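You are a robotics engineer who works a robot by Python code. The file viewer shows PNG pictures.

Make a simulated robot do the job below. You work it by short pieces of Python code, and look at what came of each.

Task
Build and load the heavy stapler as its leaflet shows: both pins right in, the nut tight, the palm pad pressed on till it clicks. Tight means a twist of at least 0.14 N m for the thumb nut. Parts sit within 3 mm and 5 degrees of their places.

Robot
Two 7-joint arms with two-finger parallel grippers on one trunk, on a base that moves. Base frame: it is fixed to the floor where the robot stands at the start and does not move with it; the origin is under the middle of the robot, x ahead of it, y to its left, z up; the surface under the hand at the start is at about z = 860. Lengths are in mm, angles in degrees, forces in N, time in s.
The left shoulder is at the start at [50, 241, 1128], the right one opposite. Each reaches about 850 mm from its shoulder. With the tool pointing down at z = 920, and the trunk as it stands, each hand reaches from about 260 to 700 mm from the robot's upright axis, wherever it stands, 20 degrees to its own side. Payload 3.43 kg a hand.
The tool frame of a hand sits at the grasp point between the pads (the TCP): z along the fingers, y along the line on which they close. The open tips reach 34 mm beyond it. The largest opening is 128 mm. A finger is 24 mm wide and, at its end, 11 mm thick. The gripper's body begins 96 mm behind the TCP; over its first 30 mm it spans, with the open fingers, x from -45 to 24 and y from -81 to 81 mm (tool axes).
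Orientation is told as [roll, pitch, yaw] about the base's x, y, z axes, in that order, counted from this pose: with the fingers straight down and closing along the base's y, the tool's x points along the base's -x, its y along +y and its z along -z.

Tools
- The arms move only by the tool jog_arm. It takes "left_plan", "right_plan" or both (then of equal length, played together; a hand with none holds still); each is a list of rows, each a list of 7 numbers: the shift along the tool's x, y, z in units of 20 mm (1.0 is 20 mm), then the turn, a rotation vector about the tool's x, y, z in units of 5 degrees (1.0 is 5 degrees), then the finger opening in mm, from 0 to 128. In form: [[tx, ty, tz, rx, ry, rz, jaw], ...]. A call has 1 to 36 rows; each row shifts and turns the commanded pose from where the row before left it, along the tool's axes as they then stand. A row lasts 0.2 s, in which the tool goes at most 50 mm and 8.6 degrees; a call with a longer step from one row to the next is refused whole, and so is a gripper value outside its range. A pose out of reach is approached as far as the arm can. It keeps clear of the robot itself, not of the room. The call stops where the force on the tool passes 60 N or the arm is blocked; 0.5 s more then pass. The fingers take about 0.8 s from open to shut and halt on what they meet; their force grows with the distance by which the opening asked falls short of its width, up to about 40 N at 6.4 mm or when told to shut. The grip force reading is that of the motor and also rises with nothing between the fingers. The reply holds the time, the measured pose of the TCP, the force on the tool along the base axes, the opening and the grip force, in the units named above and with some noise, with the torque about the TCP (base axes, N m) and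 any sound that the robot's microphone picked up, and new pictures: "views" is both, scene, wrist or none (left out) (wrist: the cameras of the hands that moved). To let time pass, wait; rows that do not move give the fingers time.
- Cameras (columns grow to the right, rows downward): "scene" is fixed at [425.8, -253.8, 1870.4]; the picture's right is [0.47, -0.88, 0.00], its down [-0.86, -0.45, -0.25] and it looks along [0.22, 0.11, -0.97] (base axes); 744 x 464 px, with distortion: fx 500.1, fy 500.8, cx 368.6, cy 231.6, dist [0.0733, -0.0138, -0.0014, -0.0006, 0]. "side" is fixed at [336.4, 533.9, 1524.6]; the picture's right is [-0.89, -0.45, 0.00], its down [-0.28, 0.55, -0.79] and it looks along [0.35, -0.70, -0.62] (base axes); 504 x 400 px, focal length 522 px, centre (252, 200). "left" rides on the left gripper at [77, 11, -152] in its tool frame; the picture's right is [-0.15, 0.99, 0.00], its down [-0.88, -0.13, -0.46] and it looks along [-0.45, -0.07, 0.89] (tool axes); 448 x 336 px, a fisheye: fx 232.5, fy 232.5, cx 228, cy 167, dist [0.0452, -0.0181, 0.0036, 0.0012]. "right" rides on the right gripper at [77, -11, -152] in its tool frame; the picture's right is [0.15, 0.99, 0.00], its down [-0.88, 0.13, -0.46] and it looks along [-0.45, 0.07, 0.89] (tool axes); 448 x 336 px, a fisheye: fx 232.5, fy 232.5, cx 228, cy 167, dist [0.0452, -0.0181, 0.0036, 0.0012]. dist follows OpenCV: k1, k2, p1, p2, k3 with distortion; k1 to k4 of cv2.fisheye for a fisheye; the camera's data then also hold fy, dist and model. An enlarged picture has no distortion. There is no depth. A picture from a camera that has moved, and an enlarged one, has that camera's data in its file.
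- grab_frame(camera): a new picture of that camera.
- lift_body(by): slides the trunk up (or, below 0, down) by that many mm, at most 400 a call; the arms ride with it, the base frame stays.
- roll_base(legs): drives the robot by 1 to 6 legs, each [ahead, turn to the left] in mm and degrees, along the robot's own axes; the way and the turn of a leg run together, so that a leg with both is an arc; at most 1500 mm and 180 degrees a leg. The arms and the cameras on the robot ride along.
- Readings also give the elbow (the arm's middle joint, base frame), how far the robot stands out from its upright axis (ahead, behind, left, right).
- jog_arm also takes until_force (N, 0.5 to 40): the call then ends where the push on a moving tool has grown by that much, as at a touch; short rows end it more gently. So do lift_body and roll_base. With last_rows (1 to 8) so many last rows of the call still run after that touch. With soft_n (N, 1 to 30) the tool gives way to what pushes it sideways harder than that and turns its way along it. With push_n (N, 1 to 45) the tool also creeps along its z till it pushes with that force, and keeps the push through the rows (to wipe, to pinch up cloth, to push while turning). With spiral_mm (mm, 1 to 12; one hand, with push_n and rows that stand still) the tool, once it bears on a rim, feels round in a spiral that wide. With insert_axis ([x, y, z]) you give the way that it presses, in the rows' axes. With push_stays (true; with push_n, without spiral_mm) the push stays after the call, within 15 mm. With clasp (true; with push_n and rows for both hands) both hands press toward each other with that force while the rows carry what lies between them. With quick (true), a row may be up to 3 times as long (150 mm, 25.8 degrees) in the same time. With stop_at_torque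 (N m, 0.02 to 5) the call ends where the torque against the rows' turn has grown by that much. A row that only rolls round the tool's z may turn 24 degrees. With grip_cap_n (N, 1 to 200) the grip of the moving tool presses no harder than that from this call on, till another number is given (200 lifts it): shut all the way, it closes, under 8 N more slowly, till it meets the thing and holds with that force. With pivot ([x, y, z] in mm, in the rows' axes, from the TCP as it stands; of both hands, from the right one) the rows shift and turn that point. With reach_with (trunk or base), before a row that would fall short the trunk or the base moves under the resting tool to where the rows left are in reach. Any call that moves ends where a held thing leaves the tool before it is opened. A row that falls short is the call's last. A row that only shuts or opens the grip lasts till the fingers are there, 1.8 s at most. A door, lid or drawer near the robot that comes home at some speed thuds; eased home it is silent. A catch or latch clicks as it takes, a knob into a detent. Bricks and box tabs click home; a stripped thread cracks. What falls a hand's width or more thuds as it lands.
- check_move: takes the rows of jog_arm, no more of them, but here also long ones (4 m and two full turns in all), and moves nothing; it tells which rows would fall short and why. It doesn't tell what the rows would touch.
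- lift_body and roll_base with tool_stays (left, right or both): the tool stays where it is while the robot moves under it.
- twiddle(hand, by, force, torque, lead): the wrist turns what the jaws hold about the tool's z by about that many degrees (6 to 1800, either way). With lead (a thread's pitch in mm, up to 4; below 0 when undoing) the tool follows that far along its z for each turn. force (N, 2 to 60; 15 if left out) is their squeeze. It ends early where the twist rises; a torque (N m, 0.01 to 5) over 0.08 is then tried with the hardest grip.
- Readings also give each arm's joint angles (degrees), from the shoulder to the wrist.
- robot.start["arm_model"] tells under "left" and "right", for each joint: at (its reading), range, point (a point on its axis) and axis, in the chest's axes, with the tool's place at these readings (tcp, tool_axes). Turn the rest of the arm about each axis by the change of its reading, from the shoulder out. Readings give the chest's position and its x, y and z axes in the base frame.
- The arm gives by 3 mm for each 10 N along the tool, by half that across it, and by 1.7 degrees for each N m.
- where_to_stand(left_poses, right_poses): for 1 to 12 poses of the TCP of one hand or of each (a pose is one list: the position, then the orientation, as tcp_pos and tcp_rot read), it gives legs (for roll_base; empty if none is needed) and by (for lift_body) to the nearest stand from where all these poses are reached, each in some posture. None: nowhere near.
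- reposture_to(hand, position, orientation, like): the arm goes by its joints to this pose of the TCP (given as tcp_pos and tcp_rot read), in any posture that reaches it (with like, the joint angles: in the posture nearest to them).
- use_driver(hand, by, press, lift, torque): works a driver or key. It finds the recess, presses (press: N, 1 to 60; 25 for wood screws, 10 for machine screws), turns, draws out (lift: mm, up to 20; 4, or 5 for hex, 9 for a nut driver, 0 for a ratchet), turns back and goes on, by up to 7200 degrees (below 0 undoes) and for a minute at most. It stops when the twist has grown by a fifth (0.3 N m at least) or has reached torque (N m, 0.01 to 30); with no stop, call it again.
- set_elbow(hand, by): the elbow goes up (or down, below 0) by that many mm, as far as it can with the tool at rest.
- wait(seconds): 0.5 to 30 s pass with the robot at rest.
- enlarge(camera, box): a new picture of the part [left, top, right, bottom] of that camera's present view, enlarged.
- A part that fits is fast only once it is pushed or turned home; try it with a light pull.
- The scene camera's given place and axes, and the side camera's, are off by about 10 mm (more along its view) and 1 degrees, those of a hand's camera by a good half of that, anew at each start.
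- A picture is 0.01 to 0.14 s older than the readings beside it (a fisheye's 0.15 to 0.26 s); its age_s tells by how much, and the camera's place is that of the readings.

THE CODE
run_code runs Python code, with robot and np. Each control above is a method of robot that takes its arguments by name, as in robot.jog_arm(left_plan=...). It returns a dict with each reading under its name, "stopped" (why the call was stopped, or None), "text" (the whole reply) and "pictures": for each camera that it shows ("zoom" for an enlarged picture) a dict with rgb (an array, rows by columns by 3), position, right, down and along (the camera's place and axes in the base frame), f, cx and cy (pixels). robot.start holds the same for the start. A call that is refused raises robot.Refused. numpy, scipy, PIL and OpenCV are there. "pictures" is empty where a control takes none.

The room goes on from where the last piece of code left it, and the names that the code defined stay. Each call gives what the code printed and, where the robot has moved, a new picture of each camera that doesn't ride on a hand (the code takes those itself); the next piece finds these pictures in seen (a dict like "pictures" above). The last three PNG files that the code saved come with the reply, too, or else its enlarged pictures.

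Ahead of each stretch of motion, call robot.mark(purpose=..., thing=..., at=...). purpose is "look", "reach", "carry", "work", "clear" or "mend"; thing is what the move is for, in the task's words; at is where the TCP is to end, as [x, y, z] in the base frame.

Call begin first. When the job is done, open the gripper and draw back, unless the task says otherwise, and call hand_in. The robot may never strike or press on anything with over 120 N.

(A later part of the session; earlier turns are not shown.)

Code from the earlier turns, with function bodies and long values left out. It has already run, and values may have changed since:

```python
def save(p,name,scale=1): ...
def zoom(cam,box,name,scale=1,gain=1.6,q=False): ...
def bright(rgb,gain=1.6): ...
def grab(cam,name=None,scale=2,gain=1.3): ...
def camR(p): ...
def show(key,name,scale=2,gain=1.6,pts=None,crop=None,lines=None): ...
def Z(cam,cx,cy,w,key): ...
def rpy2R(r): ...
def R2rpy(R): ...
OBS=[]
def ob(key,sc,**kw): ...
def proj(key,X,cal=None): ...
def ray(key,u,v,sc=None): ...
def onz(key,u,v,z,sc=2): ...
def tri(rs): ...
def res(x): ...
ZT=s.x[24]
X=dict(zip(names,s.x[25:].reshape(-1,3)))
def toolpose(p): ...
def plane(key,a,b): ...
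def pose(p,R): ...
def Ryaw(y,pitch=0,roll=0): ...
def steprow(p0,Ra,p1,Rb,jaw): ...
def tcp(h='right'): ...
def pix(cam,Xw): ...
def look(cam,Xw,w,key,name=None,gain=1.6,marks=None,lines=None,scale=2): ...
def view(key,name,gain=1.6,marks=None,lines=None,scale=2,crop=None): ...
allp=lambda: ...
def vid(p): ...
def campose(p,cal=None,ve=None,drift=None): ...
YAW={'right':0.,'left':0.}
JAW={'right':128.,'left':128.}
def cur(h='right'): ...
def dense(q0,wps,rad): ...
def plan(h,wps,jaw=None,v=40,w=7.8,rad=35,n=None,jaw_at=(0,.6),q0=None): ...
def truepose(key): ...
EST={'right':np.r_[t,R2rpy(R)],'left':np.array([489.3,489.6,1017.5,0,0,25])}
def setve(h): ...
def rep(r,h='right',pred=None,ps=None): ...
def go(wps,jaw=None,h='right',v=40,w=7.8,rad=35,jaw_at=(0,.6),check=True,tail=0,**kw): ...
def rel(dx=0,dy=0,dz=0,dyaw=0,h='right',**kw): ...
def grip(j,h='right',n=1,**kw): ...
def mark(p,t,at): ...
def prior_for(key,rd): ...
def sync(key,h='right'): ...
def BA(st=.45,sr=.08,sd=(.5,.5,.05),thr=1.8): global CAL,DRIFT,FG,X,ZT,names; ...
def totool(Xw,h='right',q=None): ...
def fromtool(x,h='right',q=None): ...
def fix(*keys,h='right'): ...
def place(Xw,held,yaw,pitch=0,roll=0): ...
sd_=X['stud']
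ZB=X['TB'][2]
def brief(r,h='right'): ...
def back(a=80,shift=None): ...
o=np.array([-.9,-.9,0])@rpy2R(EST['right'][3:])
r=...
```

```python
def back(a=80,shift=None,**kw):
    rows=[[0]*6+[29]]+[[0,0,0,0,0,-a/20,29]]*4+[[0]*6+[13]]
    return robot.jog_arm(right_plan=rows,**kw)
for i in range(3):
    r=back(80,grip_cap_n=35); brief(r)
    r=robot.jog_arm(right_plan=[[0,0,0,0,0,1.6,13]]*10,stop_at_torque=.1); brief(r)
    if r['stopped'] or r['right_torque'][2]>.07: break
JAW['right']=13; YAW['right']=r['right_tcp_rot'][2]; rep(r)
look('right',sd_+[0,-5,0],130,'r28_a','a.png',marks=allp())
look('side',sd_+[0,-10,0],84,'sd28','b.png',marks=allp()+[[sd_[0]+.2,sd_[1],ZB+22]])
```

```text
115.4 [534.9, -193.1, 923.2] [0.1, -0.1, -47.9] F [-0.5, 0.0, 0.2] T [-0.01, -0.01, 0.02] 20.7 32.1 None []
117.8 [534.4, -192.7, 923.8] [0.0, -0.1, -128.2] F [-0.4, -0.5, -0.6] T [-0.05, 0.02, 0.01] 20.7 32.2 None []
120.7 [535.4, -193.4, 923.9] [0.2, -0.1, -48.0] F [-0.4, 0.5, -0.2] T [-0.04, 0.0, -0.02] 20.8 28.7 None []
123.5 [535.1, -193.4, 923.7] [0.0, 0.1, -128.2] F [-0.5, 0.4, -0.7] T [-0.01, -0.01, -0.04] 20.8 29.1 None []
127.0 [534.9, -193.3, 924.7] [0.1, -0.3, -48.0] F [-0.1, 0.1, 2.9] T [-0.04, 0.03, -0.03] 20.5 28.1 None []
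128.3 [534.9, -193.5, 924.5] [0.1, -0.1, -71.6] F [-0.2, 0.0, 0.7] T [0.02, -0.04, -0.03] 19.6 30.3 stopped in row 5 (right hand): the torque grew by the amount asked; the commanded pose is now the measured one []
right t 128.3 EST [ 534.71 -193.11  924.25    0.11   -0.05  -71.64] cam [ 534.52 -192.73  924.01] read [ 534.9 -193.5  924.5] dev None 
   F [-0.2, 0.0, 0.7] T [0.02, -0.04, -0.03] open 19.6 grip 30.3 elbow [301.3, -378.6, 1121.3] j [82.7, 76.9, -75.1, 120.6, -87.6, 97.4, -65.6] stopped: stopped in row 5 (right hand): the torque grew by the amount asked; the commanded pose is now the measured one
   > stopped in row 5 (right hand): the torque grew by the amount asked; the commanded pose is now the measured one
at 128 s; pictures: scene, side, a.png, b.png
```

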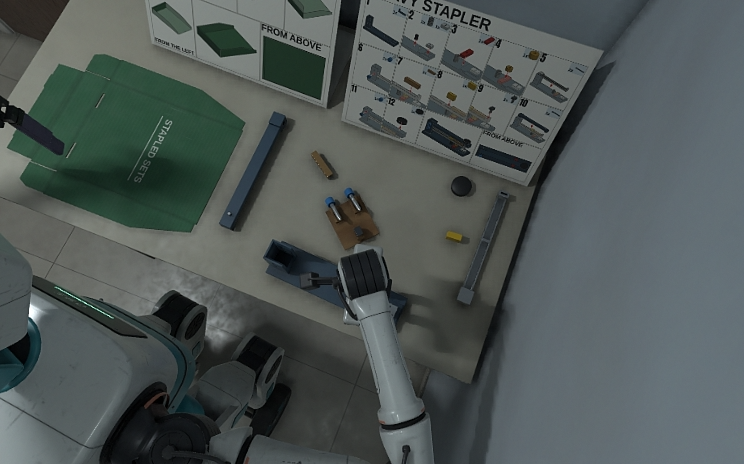

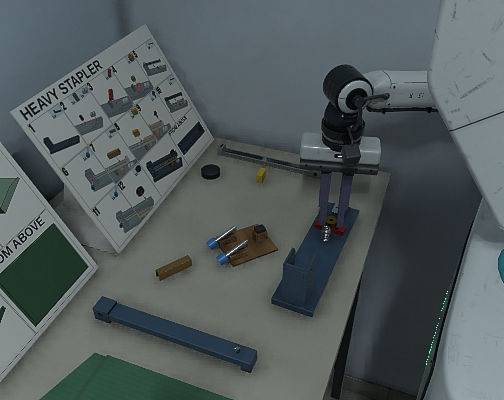

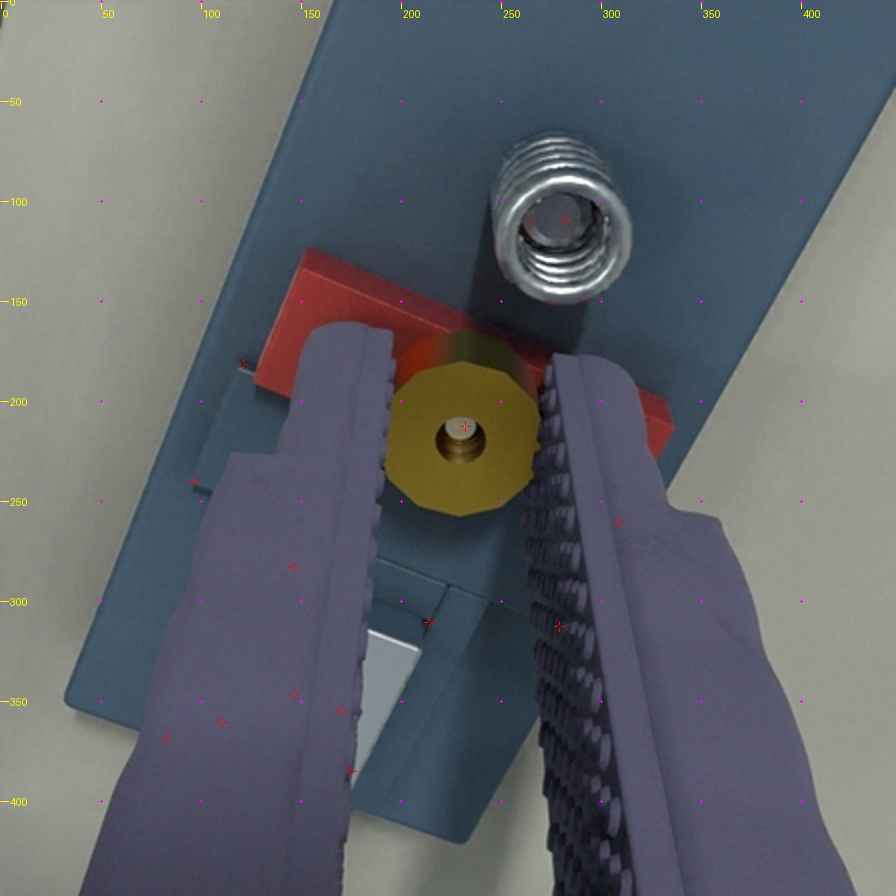

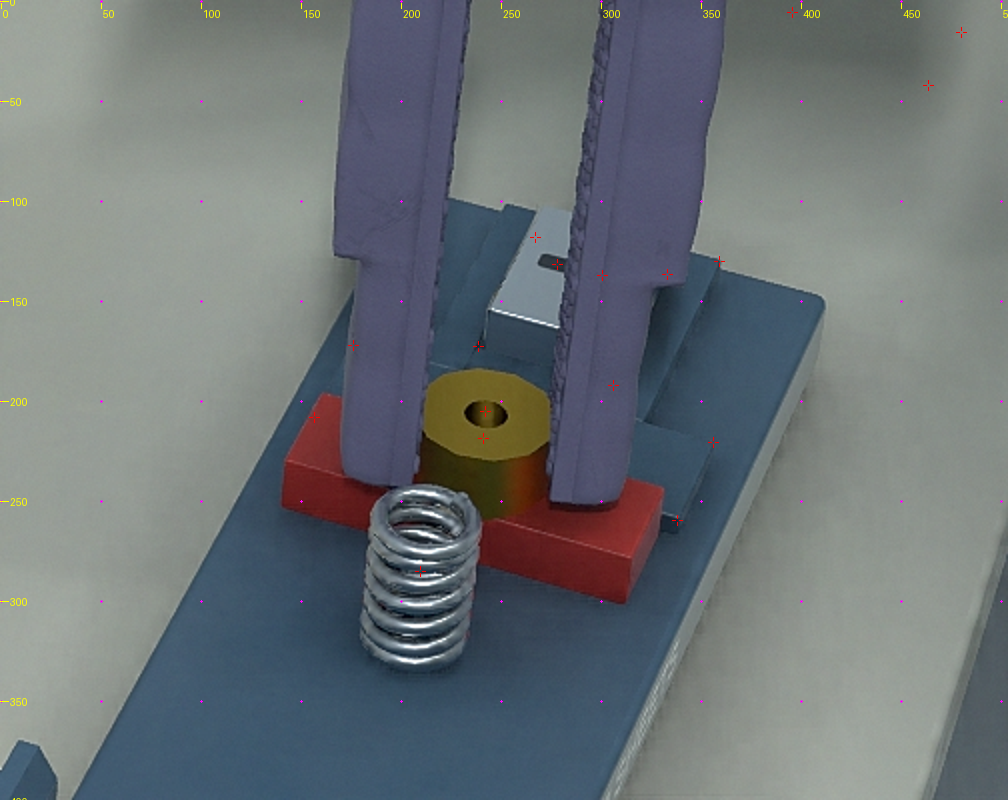

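```python
for i in range(6):
    r=robot.jog_arm(right_plan=[[0,0,0,0,0,.3,13]]*2+[[0]*6+[13]]*2,stop_at_torque=.3); brief(r)
    if r['stopped'] or r['right_torque'][2]>.2: break
YAW['right']=r['right_tcp_rot'][2]; rep(r)
look('right',sd_+[0,-5,0],130,'r29_a','a.png',marks=allp())
look('side',sd_+[0,-10,0],84,'sd29','b.png',marks=allp())
```

```text
129.2 [534.8, -193.5, 924.5] [0.2, -0.2, -74.7] F [0.7, 0.0, -0.1] T [0.01, -0.01, 0.07] 19.6 30.8 None []
130.1 [534.8, -193.5, 924.5] [0.1, -0.1, -77.5] F [-0.4, 0.2, 0.9] T [0.04, -0.01, 0.1] 19.6 31.0 None []
131.0 [534.8, -193.4, 924.5] [0.1, -0.1, -80.4] F [-0.3, -0.5, -0.6] T [-0.03, 0.01, 0.13] 19.6 31.0 None []
131.9 [534.8, -193.4, 924.5] [0.1, -0.1, -83.5] F [0.1, -0.1, -0.2] T [-0.01, 0.12, 0.15] 19.6 31.6 None []
132.8 [534.8, -193.3, 924.5] [0.2, -0.1, -86.2] F [0.8, -0.1, 0.0] T [-0.05, -0.01, 0.25] 19.6 31.4 None []
right t 132.8 EST [ 534.86 -192.41  925.03    0.09   -0.11  -86.2 ] cam [ 534.92 -191.52  925.55] read [ 534.8 -193.3  924.5] dev None 
   F [0.8, -0.1, 0.0] T [-0.05, -0.01, 0.25] open 19.6 grip 31.4 elbow [305.0, -381.2, 1116.4] j [82.3, 76.7, -74.6, 120.5, -87.7, 97.7, -50.9] stopped: None
at 133 s; pictures: scene, side, a.png, b.png
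```

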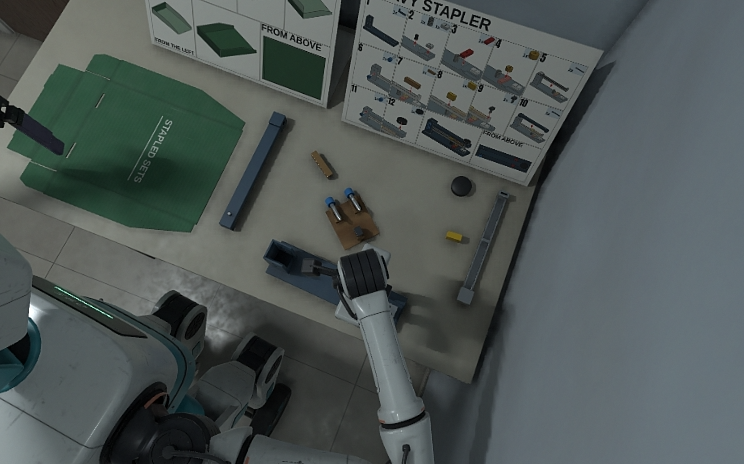

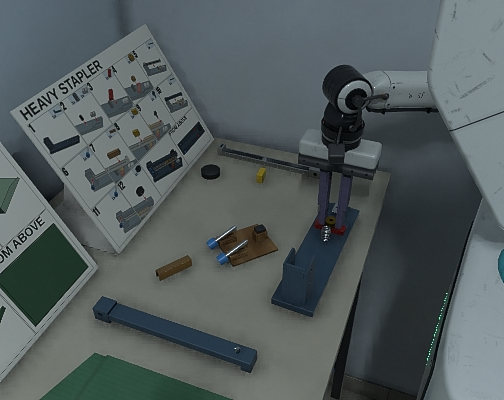

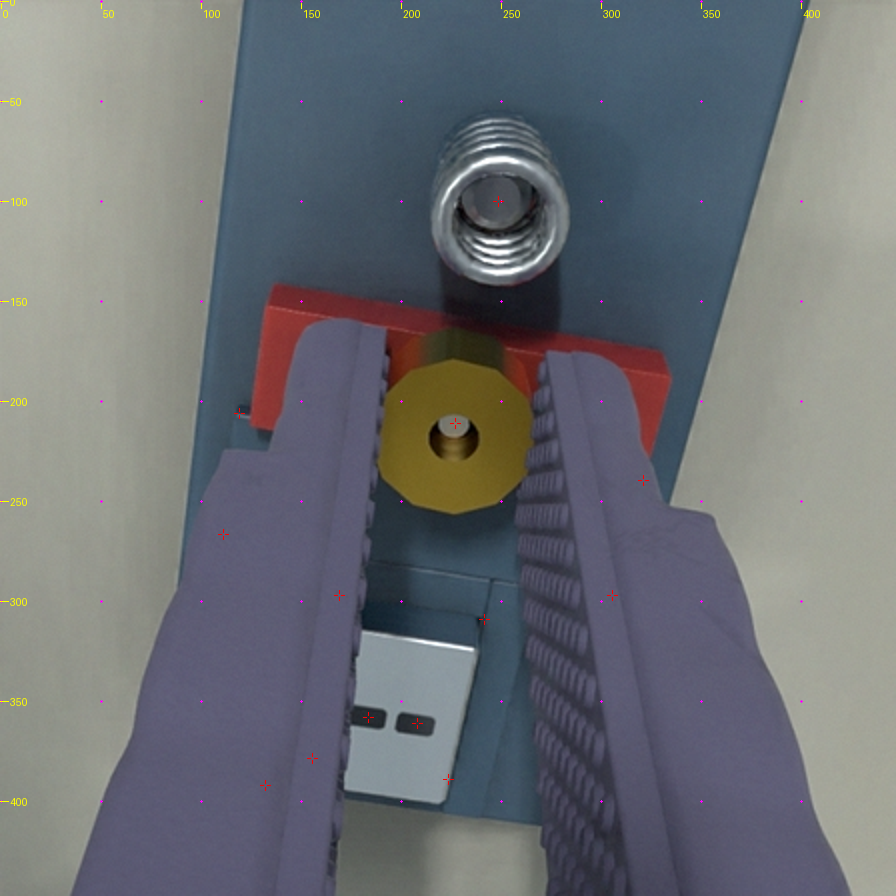

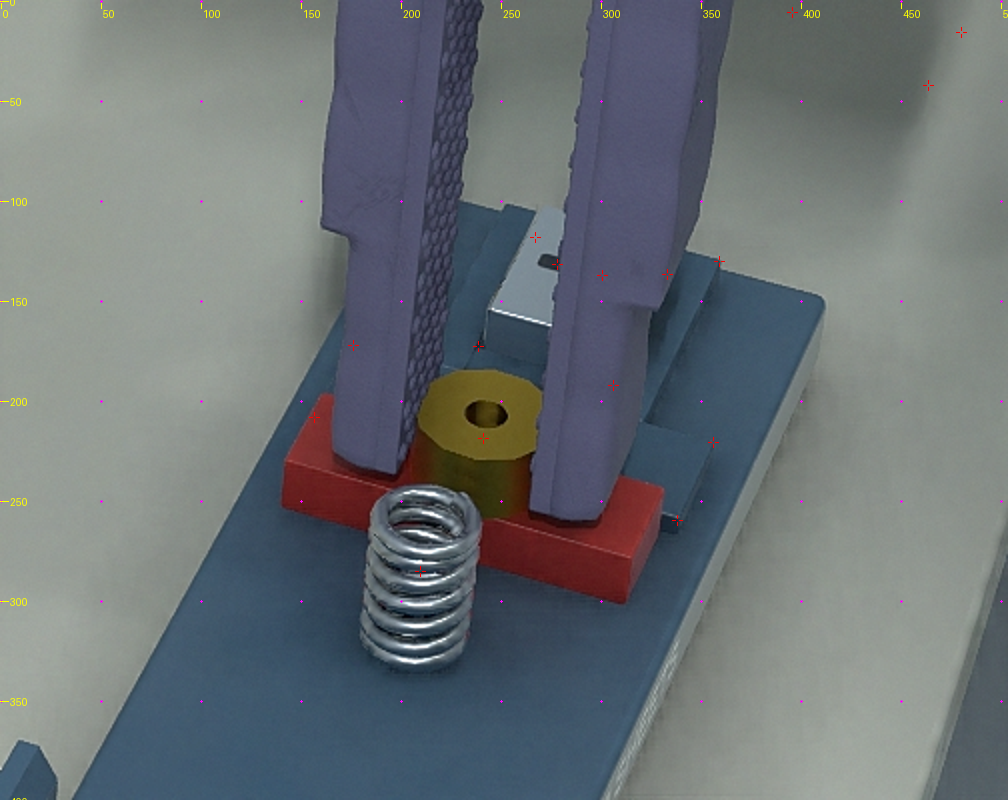

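```python
r=robot.wait(seconds=.5); brief(r)
G=np.array([X[n] for n in('G1','G2','G3','G4')]); N=np.array([X[n] for n in('N1','N2','N3','N4')]); print(G,N,X['GH'])
gc,nc=G.mean(0),N.mean(0); md=(nc-gc); md[2]=0; print(np.linalg.norm(md)); md/=np.linalg.norm(md); my=np.degrees(np.arctan2(md[1],md[0])); print(my)
mperp=np.array([-md[1],md[0],0])
def magc(p): return np.array([(p-gc)@md,(p-gc)@mperp,p[2]-ZT])
print('hole',magc(X['GH']))
for nm,a,b in [('div rear-left',(833,822),(838,347)),('div rear-right',(907,852),(868,311)),('div front-left',(845,793),(814,341)),('div front-right',(919,823),(841,304)),('wall/nose L',(1011,296),(343,247)),('slot1',(1058,243),(306,186)),('slot2',(1133,272),(336,152)),('slot3',(1125,293),(354,155)),('slot4',(1049,264),(325,190))]:
    print(nm,magc(tri([ray('sc_mag1',*a,2),ray('sd_mag1',*b,2)])))
look('scene',nc-50*md,124,'sc30','a.png',marks=allp())
look('scene',gc+40*md,124,'sc31','b.png',marks=allp())
look('scene',[530,-30,920],124,'sc32','c.png',2.6,marks=allp())
```

```text
133.3 [534.8, -193.3, 924.5] [0.1, -0.1, -86.4] F [0.7, -0.1, 0.2] T [-0.08, -0.12, 0.15] 19.6 31.2 None []
[[ 641.19 -353.27  878.58]
 [ 643.13 -379.88  878.58]
 [ 615.67 -381.64  878.57]
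 [ 613.87 -355.22  878.67]] [[ 861.02 -341.26  879.07]
 [ 862.54 -362.58  878.64]
 [ 850.86 -363.34  878.72]
 [ 849.29 -342.01  879.02]] [ 626.74 -353.98  869.22]
227.96906495598853
3.82382058792016
hole [-0.82 13.6   9.89]
div rear-left [120.78   6.71  10.07]
div rear-right [120.35  -6.7   10.13]
div front-left [126.03   6.49  10.09]
div front-right [125.89  -6.88  10.21]
wall/nose L [221.72   9.78   9.47]
slot1 [230.3    6.62  19.17]
slot2 [230.46  -7.12  18.79]
slot3 [226.38  -7.02  19.04]
slot4 [226.08   6.84  19.36]
at 133 s; pictures: scene, side, a.png, b.png, c.png
```

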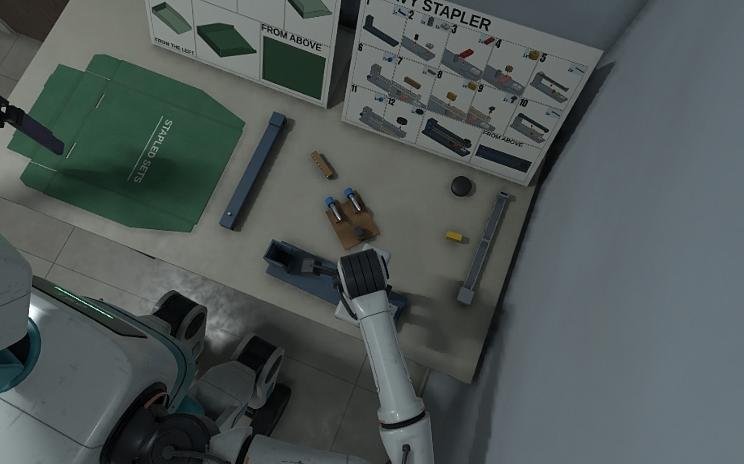

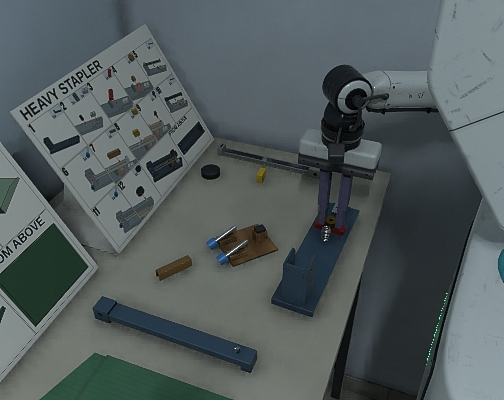

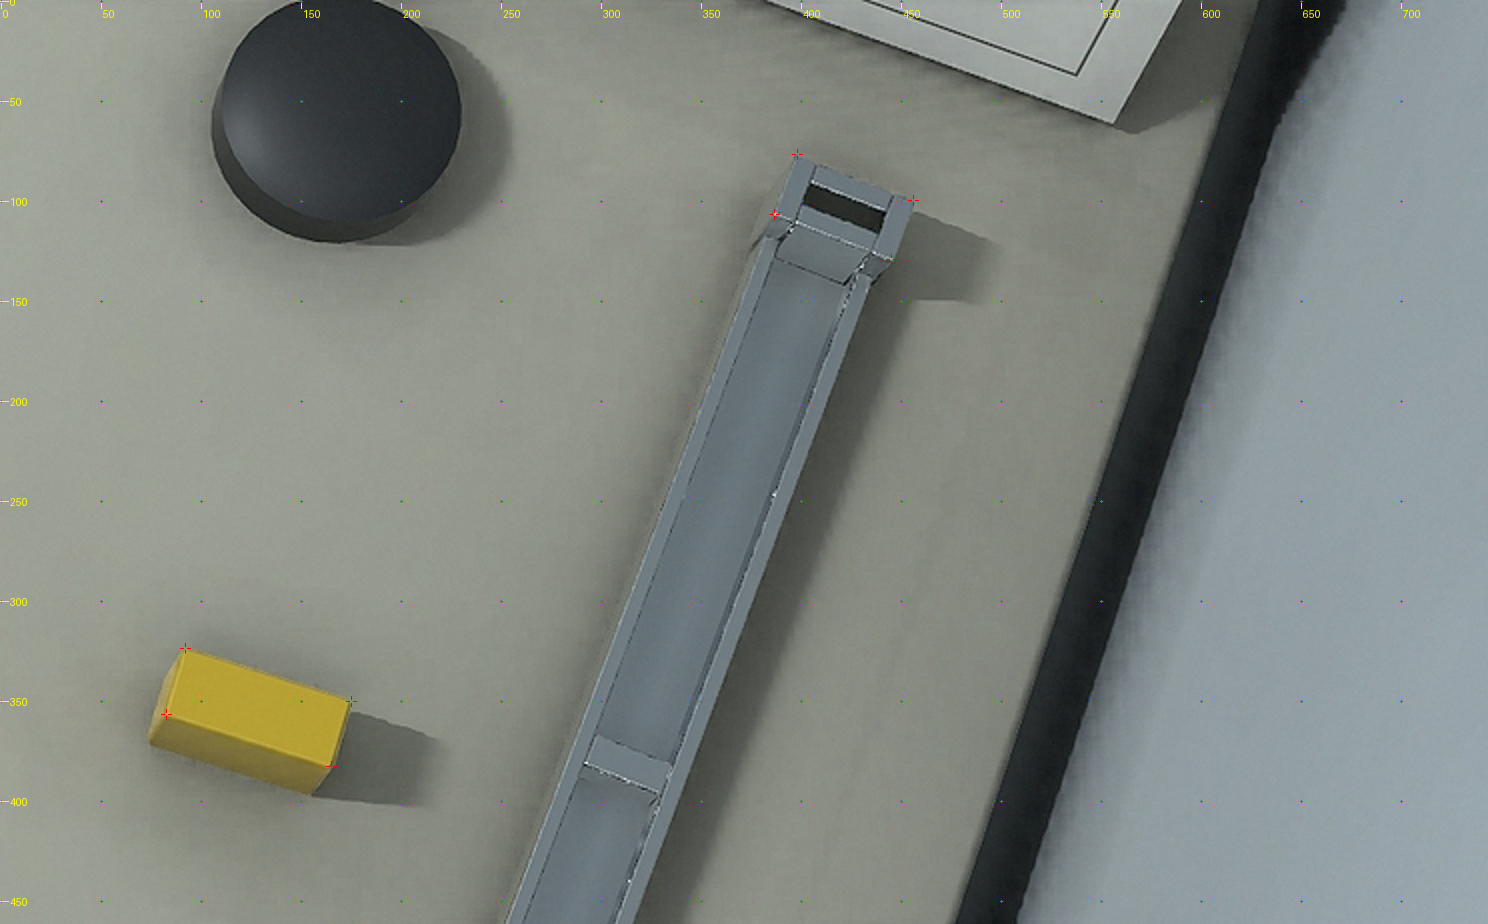

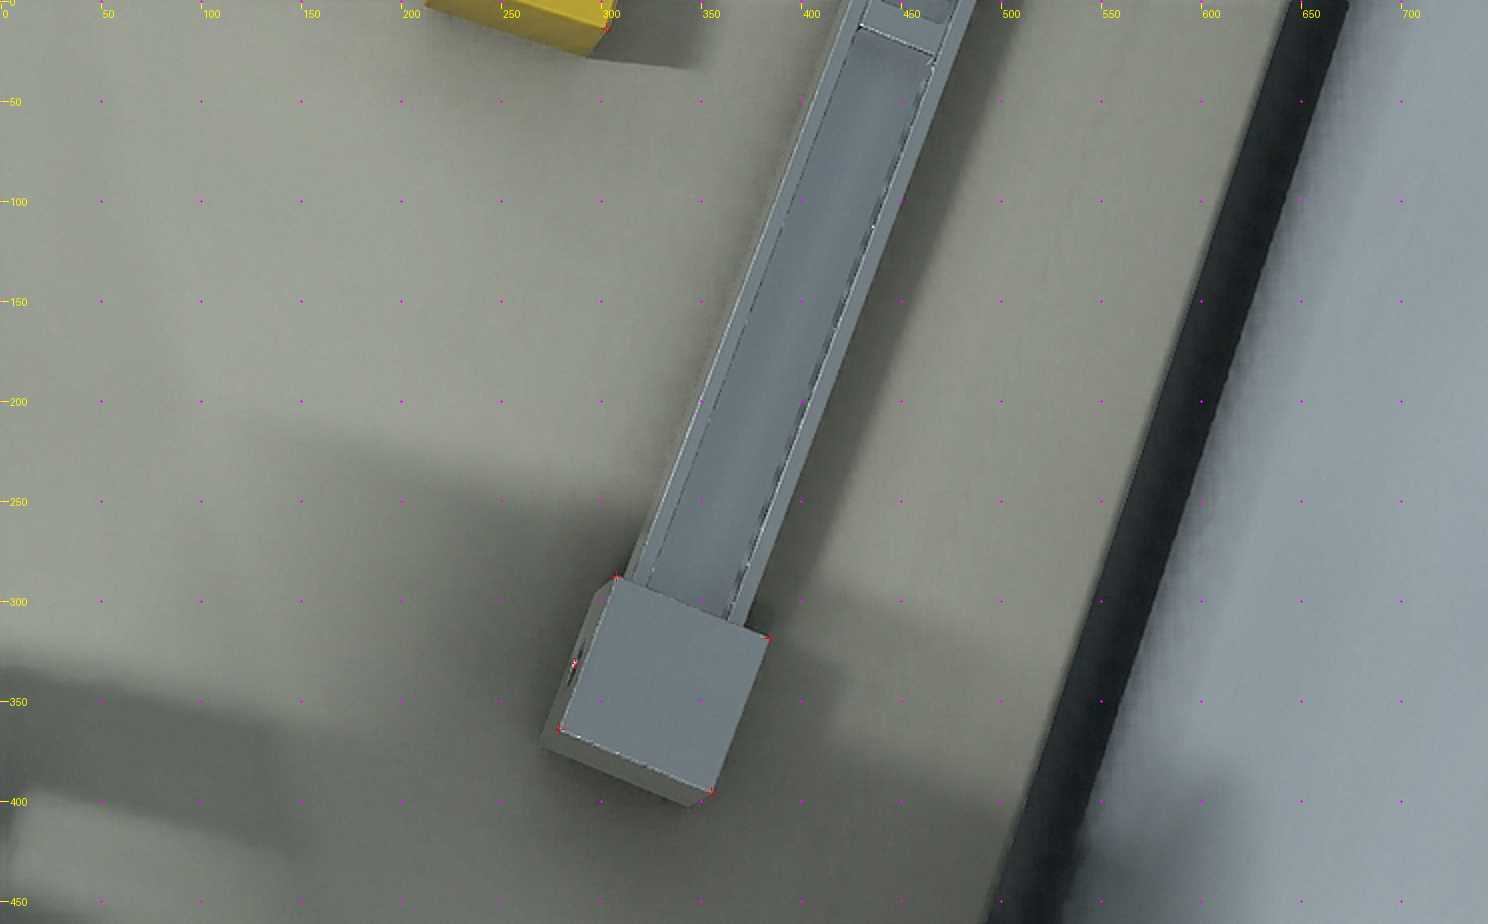

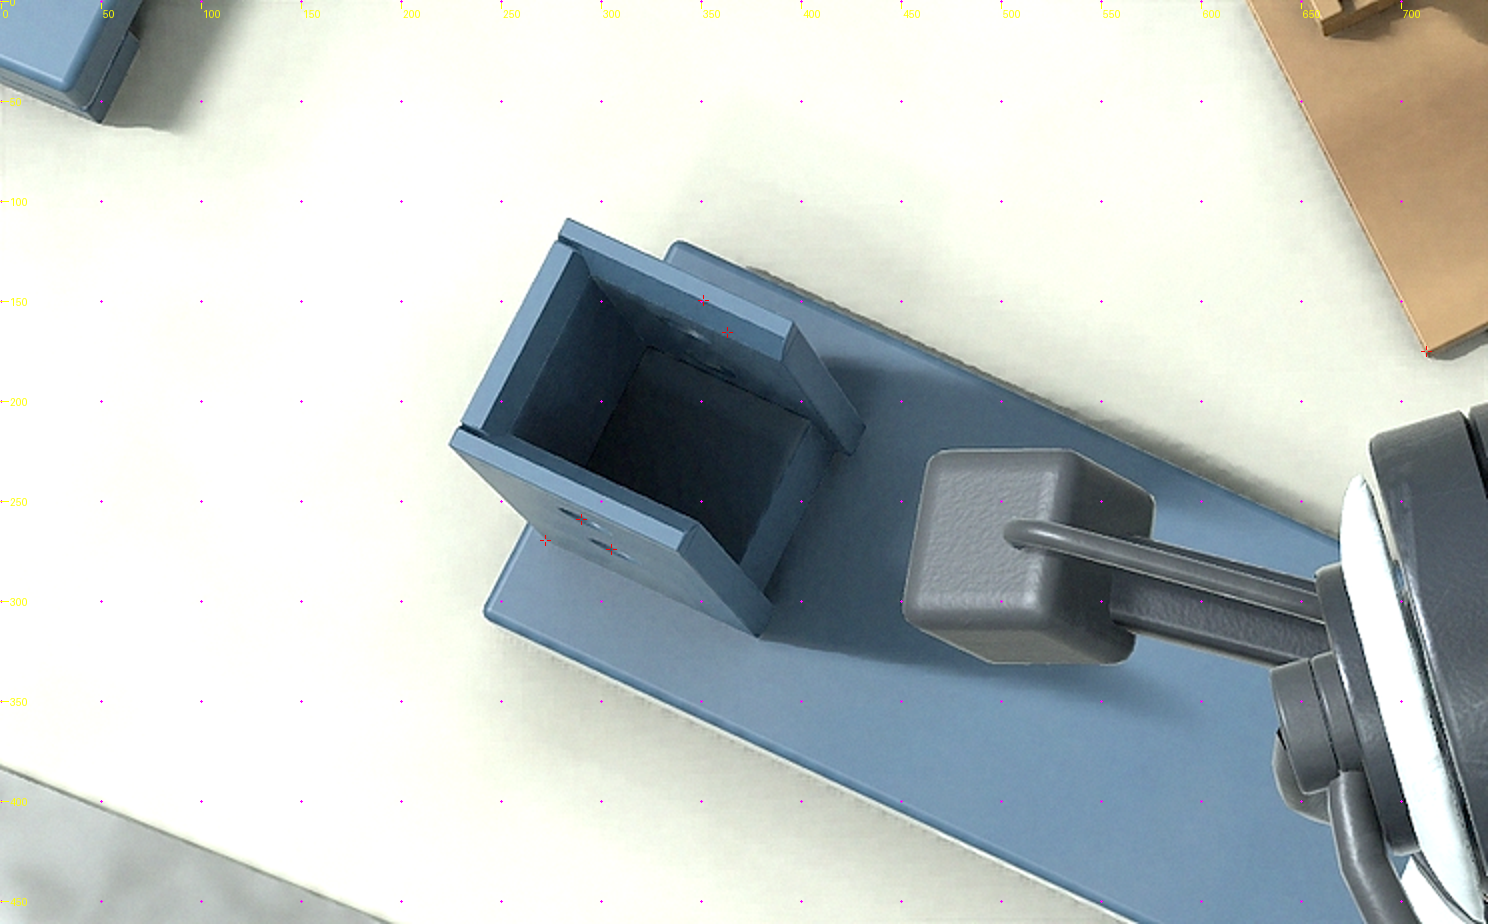

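```python
for i in range(2):
    r=robot.jog_arm(right_plan=[[0,0,0,0,0,.25,13]]*2+[[0]*6+[13]],stop_at_torque=.2); brief(r)
    if r['stopped'] or r['right_torque'][2]>.26: break
YAW['right']=r['right_tcp_rot'][2]; rep(r)
look('right',sd_+[0,-5,0],130,'r29_a','a.png',marks=allp())
look('side',sd_+[0,-10,0],84,'sd29','b.png',marks=allp())
```

```text
134.4 [534.8, -193.3, 924.5] [-0.1, -0.1, -88.8] F [0.4, -0.4, 0.7] T [0.04, 0.1, 0.19] 19.6 31.3 None []
135.5 [534.8, -193.2, 924.5] [0.0, -0.2, -91.3] F [0.6, -0.4, -0.3] T [0.09, 0.08, 0.26] 19.6 31.2 None []
right t 135.5 EST [ 534.71 -191.85  924.66   -0.06   -0.16  -91.24] cam [ 534.61 -190.51  924.82] read [ 534.8 -193.2  924.5] dev None 
   F [0.6, -0.4, -0.3] T [0.09, 0.08, 0.26] open 19.6 grip 31.2 elbow [305.0, -381.2, 1116.4] j [82.1, 76.6, -74.4, 120.5, -87.7, 97.8, -46.0] stopped: None
at 136 s; pictures: scene, side, a.png, b.png
```

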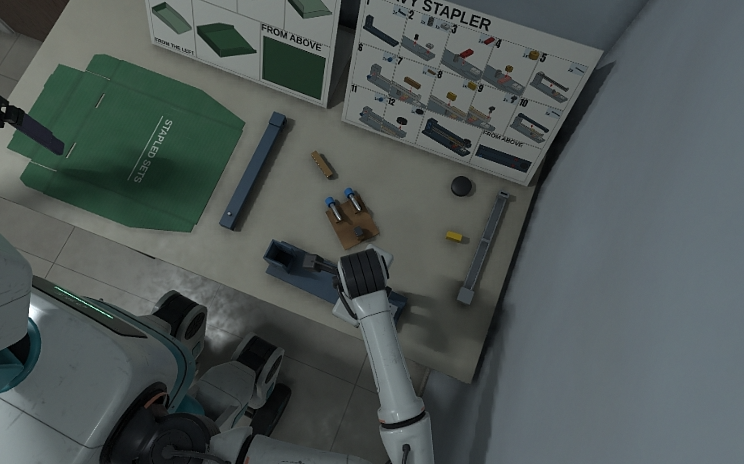

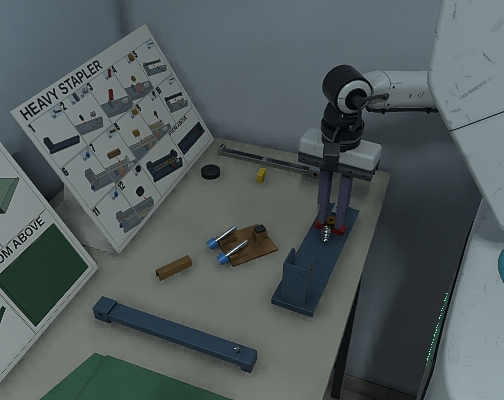

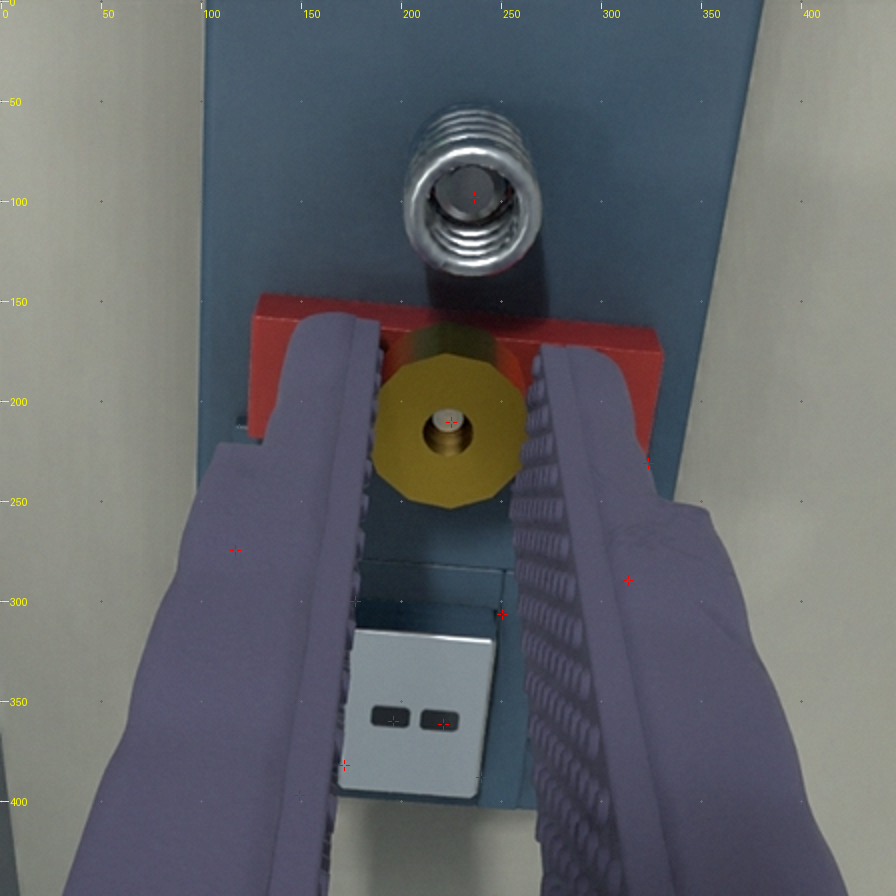

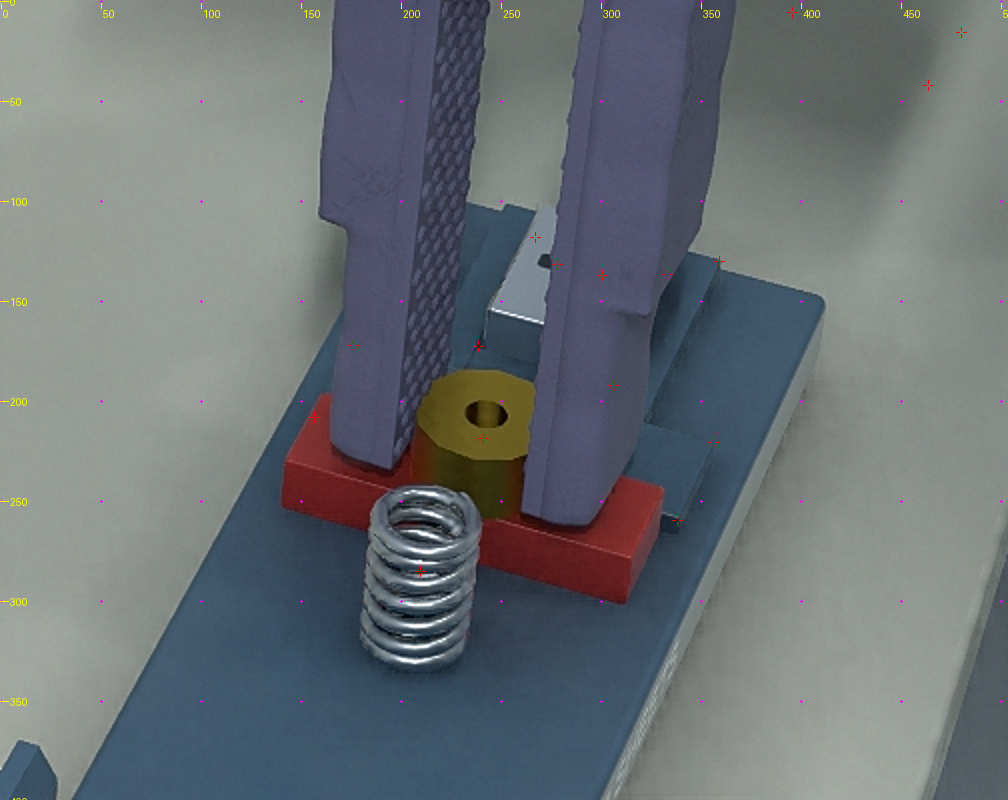

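```python
Z('scene',428,385,124,'sc_wall'); view('sc_wall','a.png',2.5)
look('right',[400,-464,60],76,'r_wall','b.png',2.5)
for z in (60,85): print(onz('sc_floor',1250,580,z),onz('sc_floor',1195,752,z))
```

```text
[ 507.16 -452.27   60.  ] [ 356.37 -470.31   60.  ]
[ 506.09 -449.56   85.  ] [ 357.39 -467.36   85.  ]
at 136 s; pictures: a.png, b.png
```

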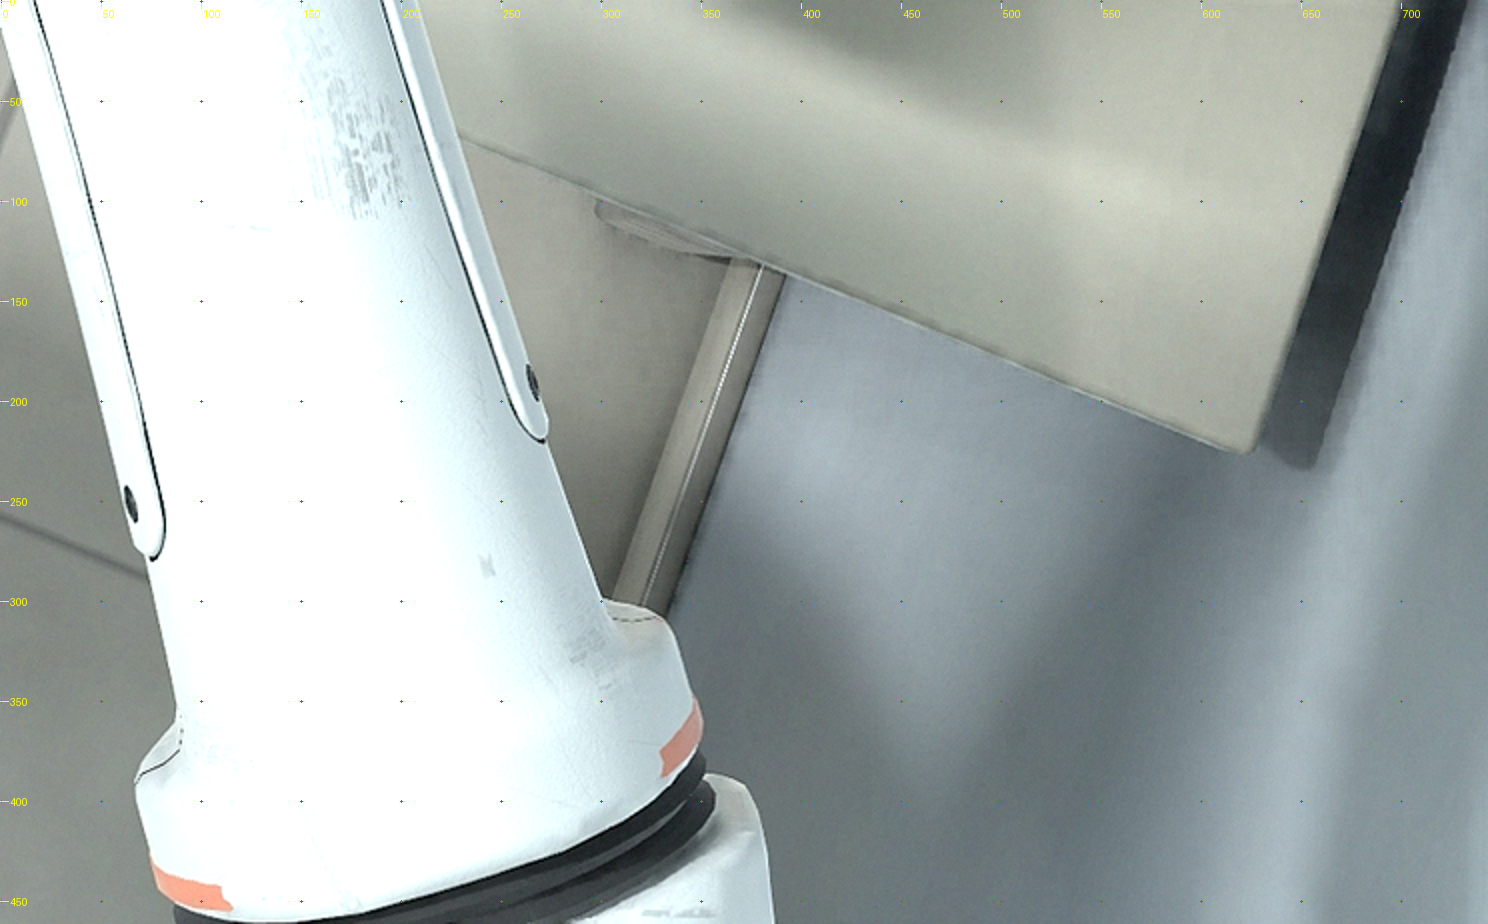

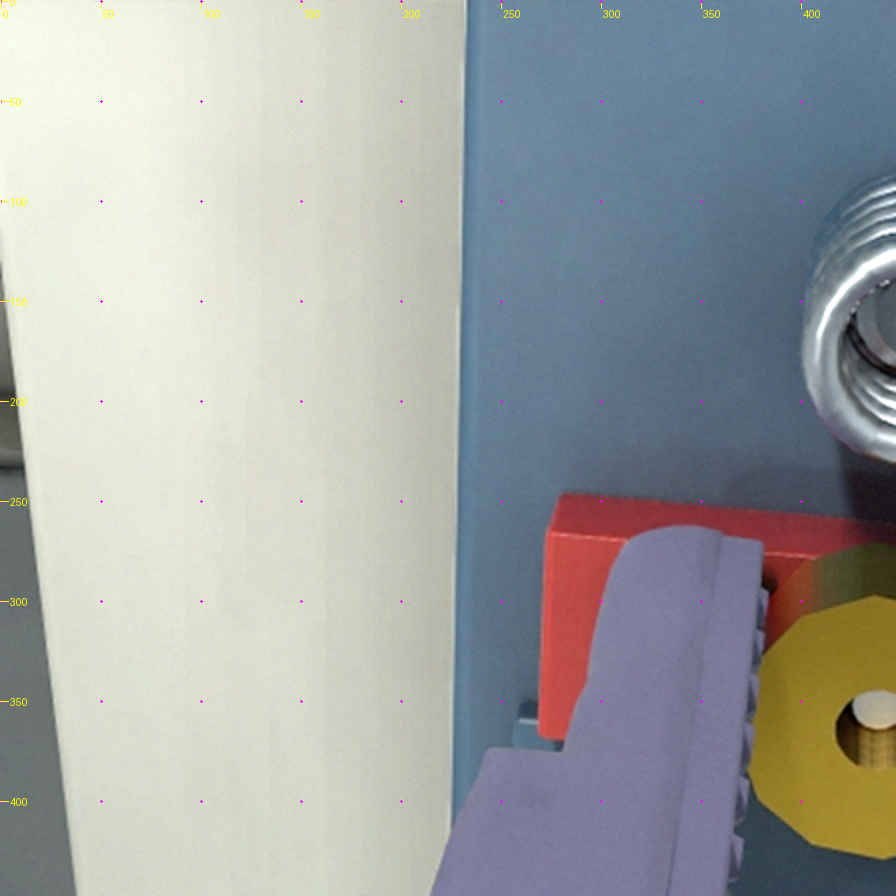

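```python
for z in (60,80): print(z,onz('sc_wall',787,274,z),onz('sc_wall',667,616,z))
print('floor',onz('sc_wall',729,258,0),onz('sc_wall',611,597,0))
print('table',onz('sc_wall',1256,447,ZT),onz('sc_wall',1402,3,ZT),onz('sc30',1256,3,ZT),onz('sc30',975,920,ZT))
for k,u,v in [('r0_sk',425,2),('r0_sk',484,748),('l0_sk',280,2),('l0_sk',607,790)]: print(k,onz(k,u,v,60),onz(k,u,v,80))
print(onz('r_wall',12,468,60),onz('r_wall',12,468,80),onz('r15_a',8,158,60),onz('r15_a',8,158,80))
t,R=truepose('r0_fa')
for k,u,v in [('r0_rail2',688,227),('r0_rail2',465,425),('r0_rail',238,224),('r0_rail',420,428)]:
    o,d=ray(k,u,v,2); o=(o-t)@R; d=d@R; print('rail',o+d*(22.5-o[0])/d[0])
```

```text
60 [ 509.12 -455.94   60.  ] [ 408.87 -465.02   60.  ]
80 [ 508.24 -453.73   80.  ] [ 409.11 -462.71   80.  ]
floor [ 508.16 -445.22    0.  ] [ 405.58 -455.01    0.  ]
table [ 483.47 -445.5   859.32] [ 557.11 -438.77  859.32] [ 932.64 -404.66  859.32] [ 755.87 -424.08  859.32]
r0_sk [ 174.62 -489.     60.  ] [ 178.9  -482.94   80.  ]
r0_sk [ 507.11 -459.84   60.  ] [ 505.64 -454.28   80.  ]
l0_sk [  77.85 -503.77   60.  ] [  80.13 -494.9    80.  ]
l0_sk [ 512.92 -463.43   60.  ] [ 508.36 -455.19   80.  ]
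[ 213.05 -486.88   60.  ] [ 219.17 -479.52   80.  ] [ 253.78 -482.3    60.  ] [ 259.17 -478.15   80.  ]
rail [ 22.5  -64.16 -95.57]
rail [  22.5   -64.44 -114.32]
rail [ 22.5   64.29 -95.52]
rail [  22.5    64.27 -114.4 ]
at 136 s; pictures: none, as the robot has not moved
```

```python
mark('clear','thumb nut',[535,-192,965]); grip(38)
g=gc+84*md; print(g); E=EST['right']
mark('reach','magazine',[g[0],g[1],895.5])
go([[E[0],E[1],968,0,0,E[5]],[g[0]-5,g[1]+55,960,0,0,my-180],[g[0],g[1]+5,915,0,0,my-180]],v=30,rad=30,tail=2)
look('right',g+[20,0,-10],140,'r33_a','a.png',marks=allp())
look('right',nc,76,'r33_b','b.png',marks=allp())
look('right',gc,76,'r33_c','c.png',marks=allp())
```

```text
right t 136.3 EST [ 534.81 -192.2   924.72   -0.08   -0.12  -91.52] cam [ 534.95 -191.56  925.11] read [ 534.8 -193.3  924.4] dev [ 0.17 -0.58  0.1  -0.03  0.06 -0.44] 
   F [0.0, -0.3, -0.3] T [0.0, 0.01, -0.01] open 37.6 grip 0.1 elbow [305.0, -381.2, 1116.4] j [82.1, 76.6, -74.5, 120.5, -87.7, 97.8, -45.5] stopped: None
[ 712.28 -361.9   878.6 ]
right t 140.0 EST [ 712.48 -358.37  916.71   -0.14    0.38 -176.35] cam [ 713.1  -358.87  916.31] read [ 711.9 -358.2  917.5] dev [ 0.22 -1.64  1.9  -0.15  0.41 -0.19] 
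   F [0.7, -0.2, -0.1] T [0.04, 0.01, -0.01] open 37.6 grip 0.2 elbow [417.0, -321.0, 1118.7] j [84.7, 53.3, -74.0, 51.8, -99.7, 96.9, -7.1] stopped: None
at 140 s; pictures: scene, side, a.png, b.png, c.png
```

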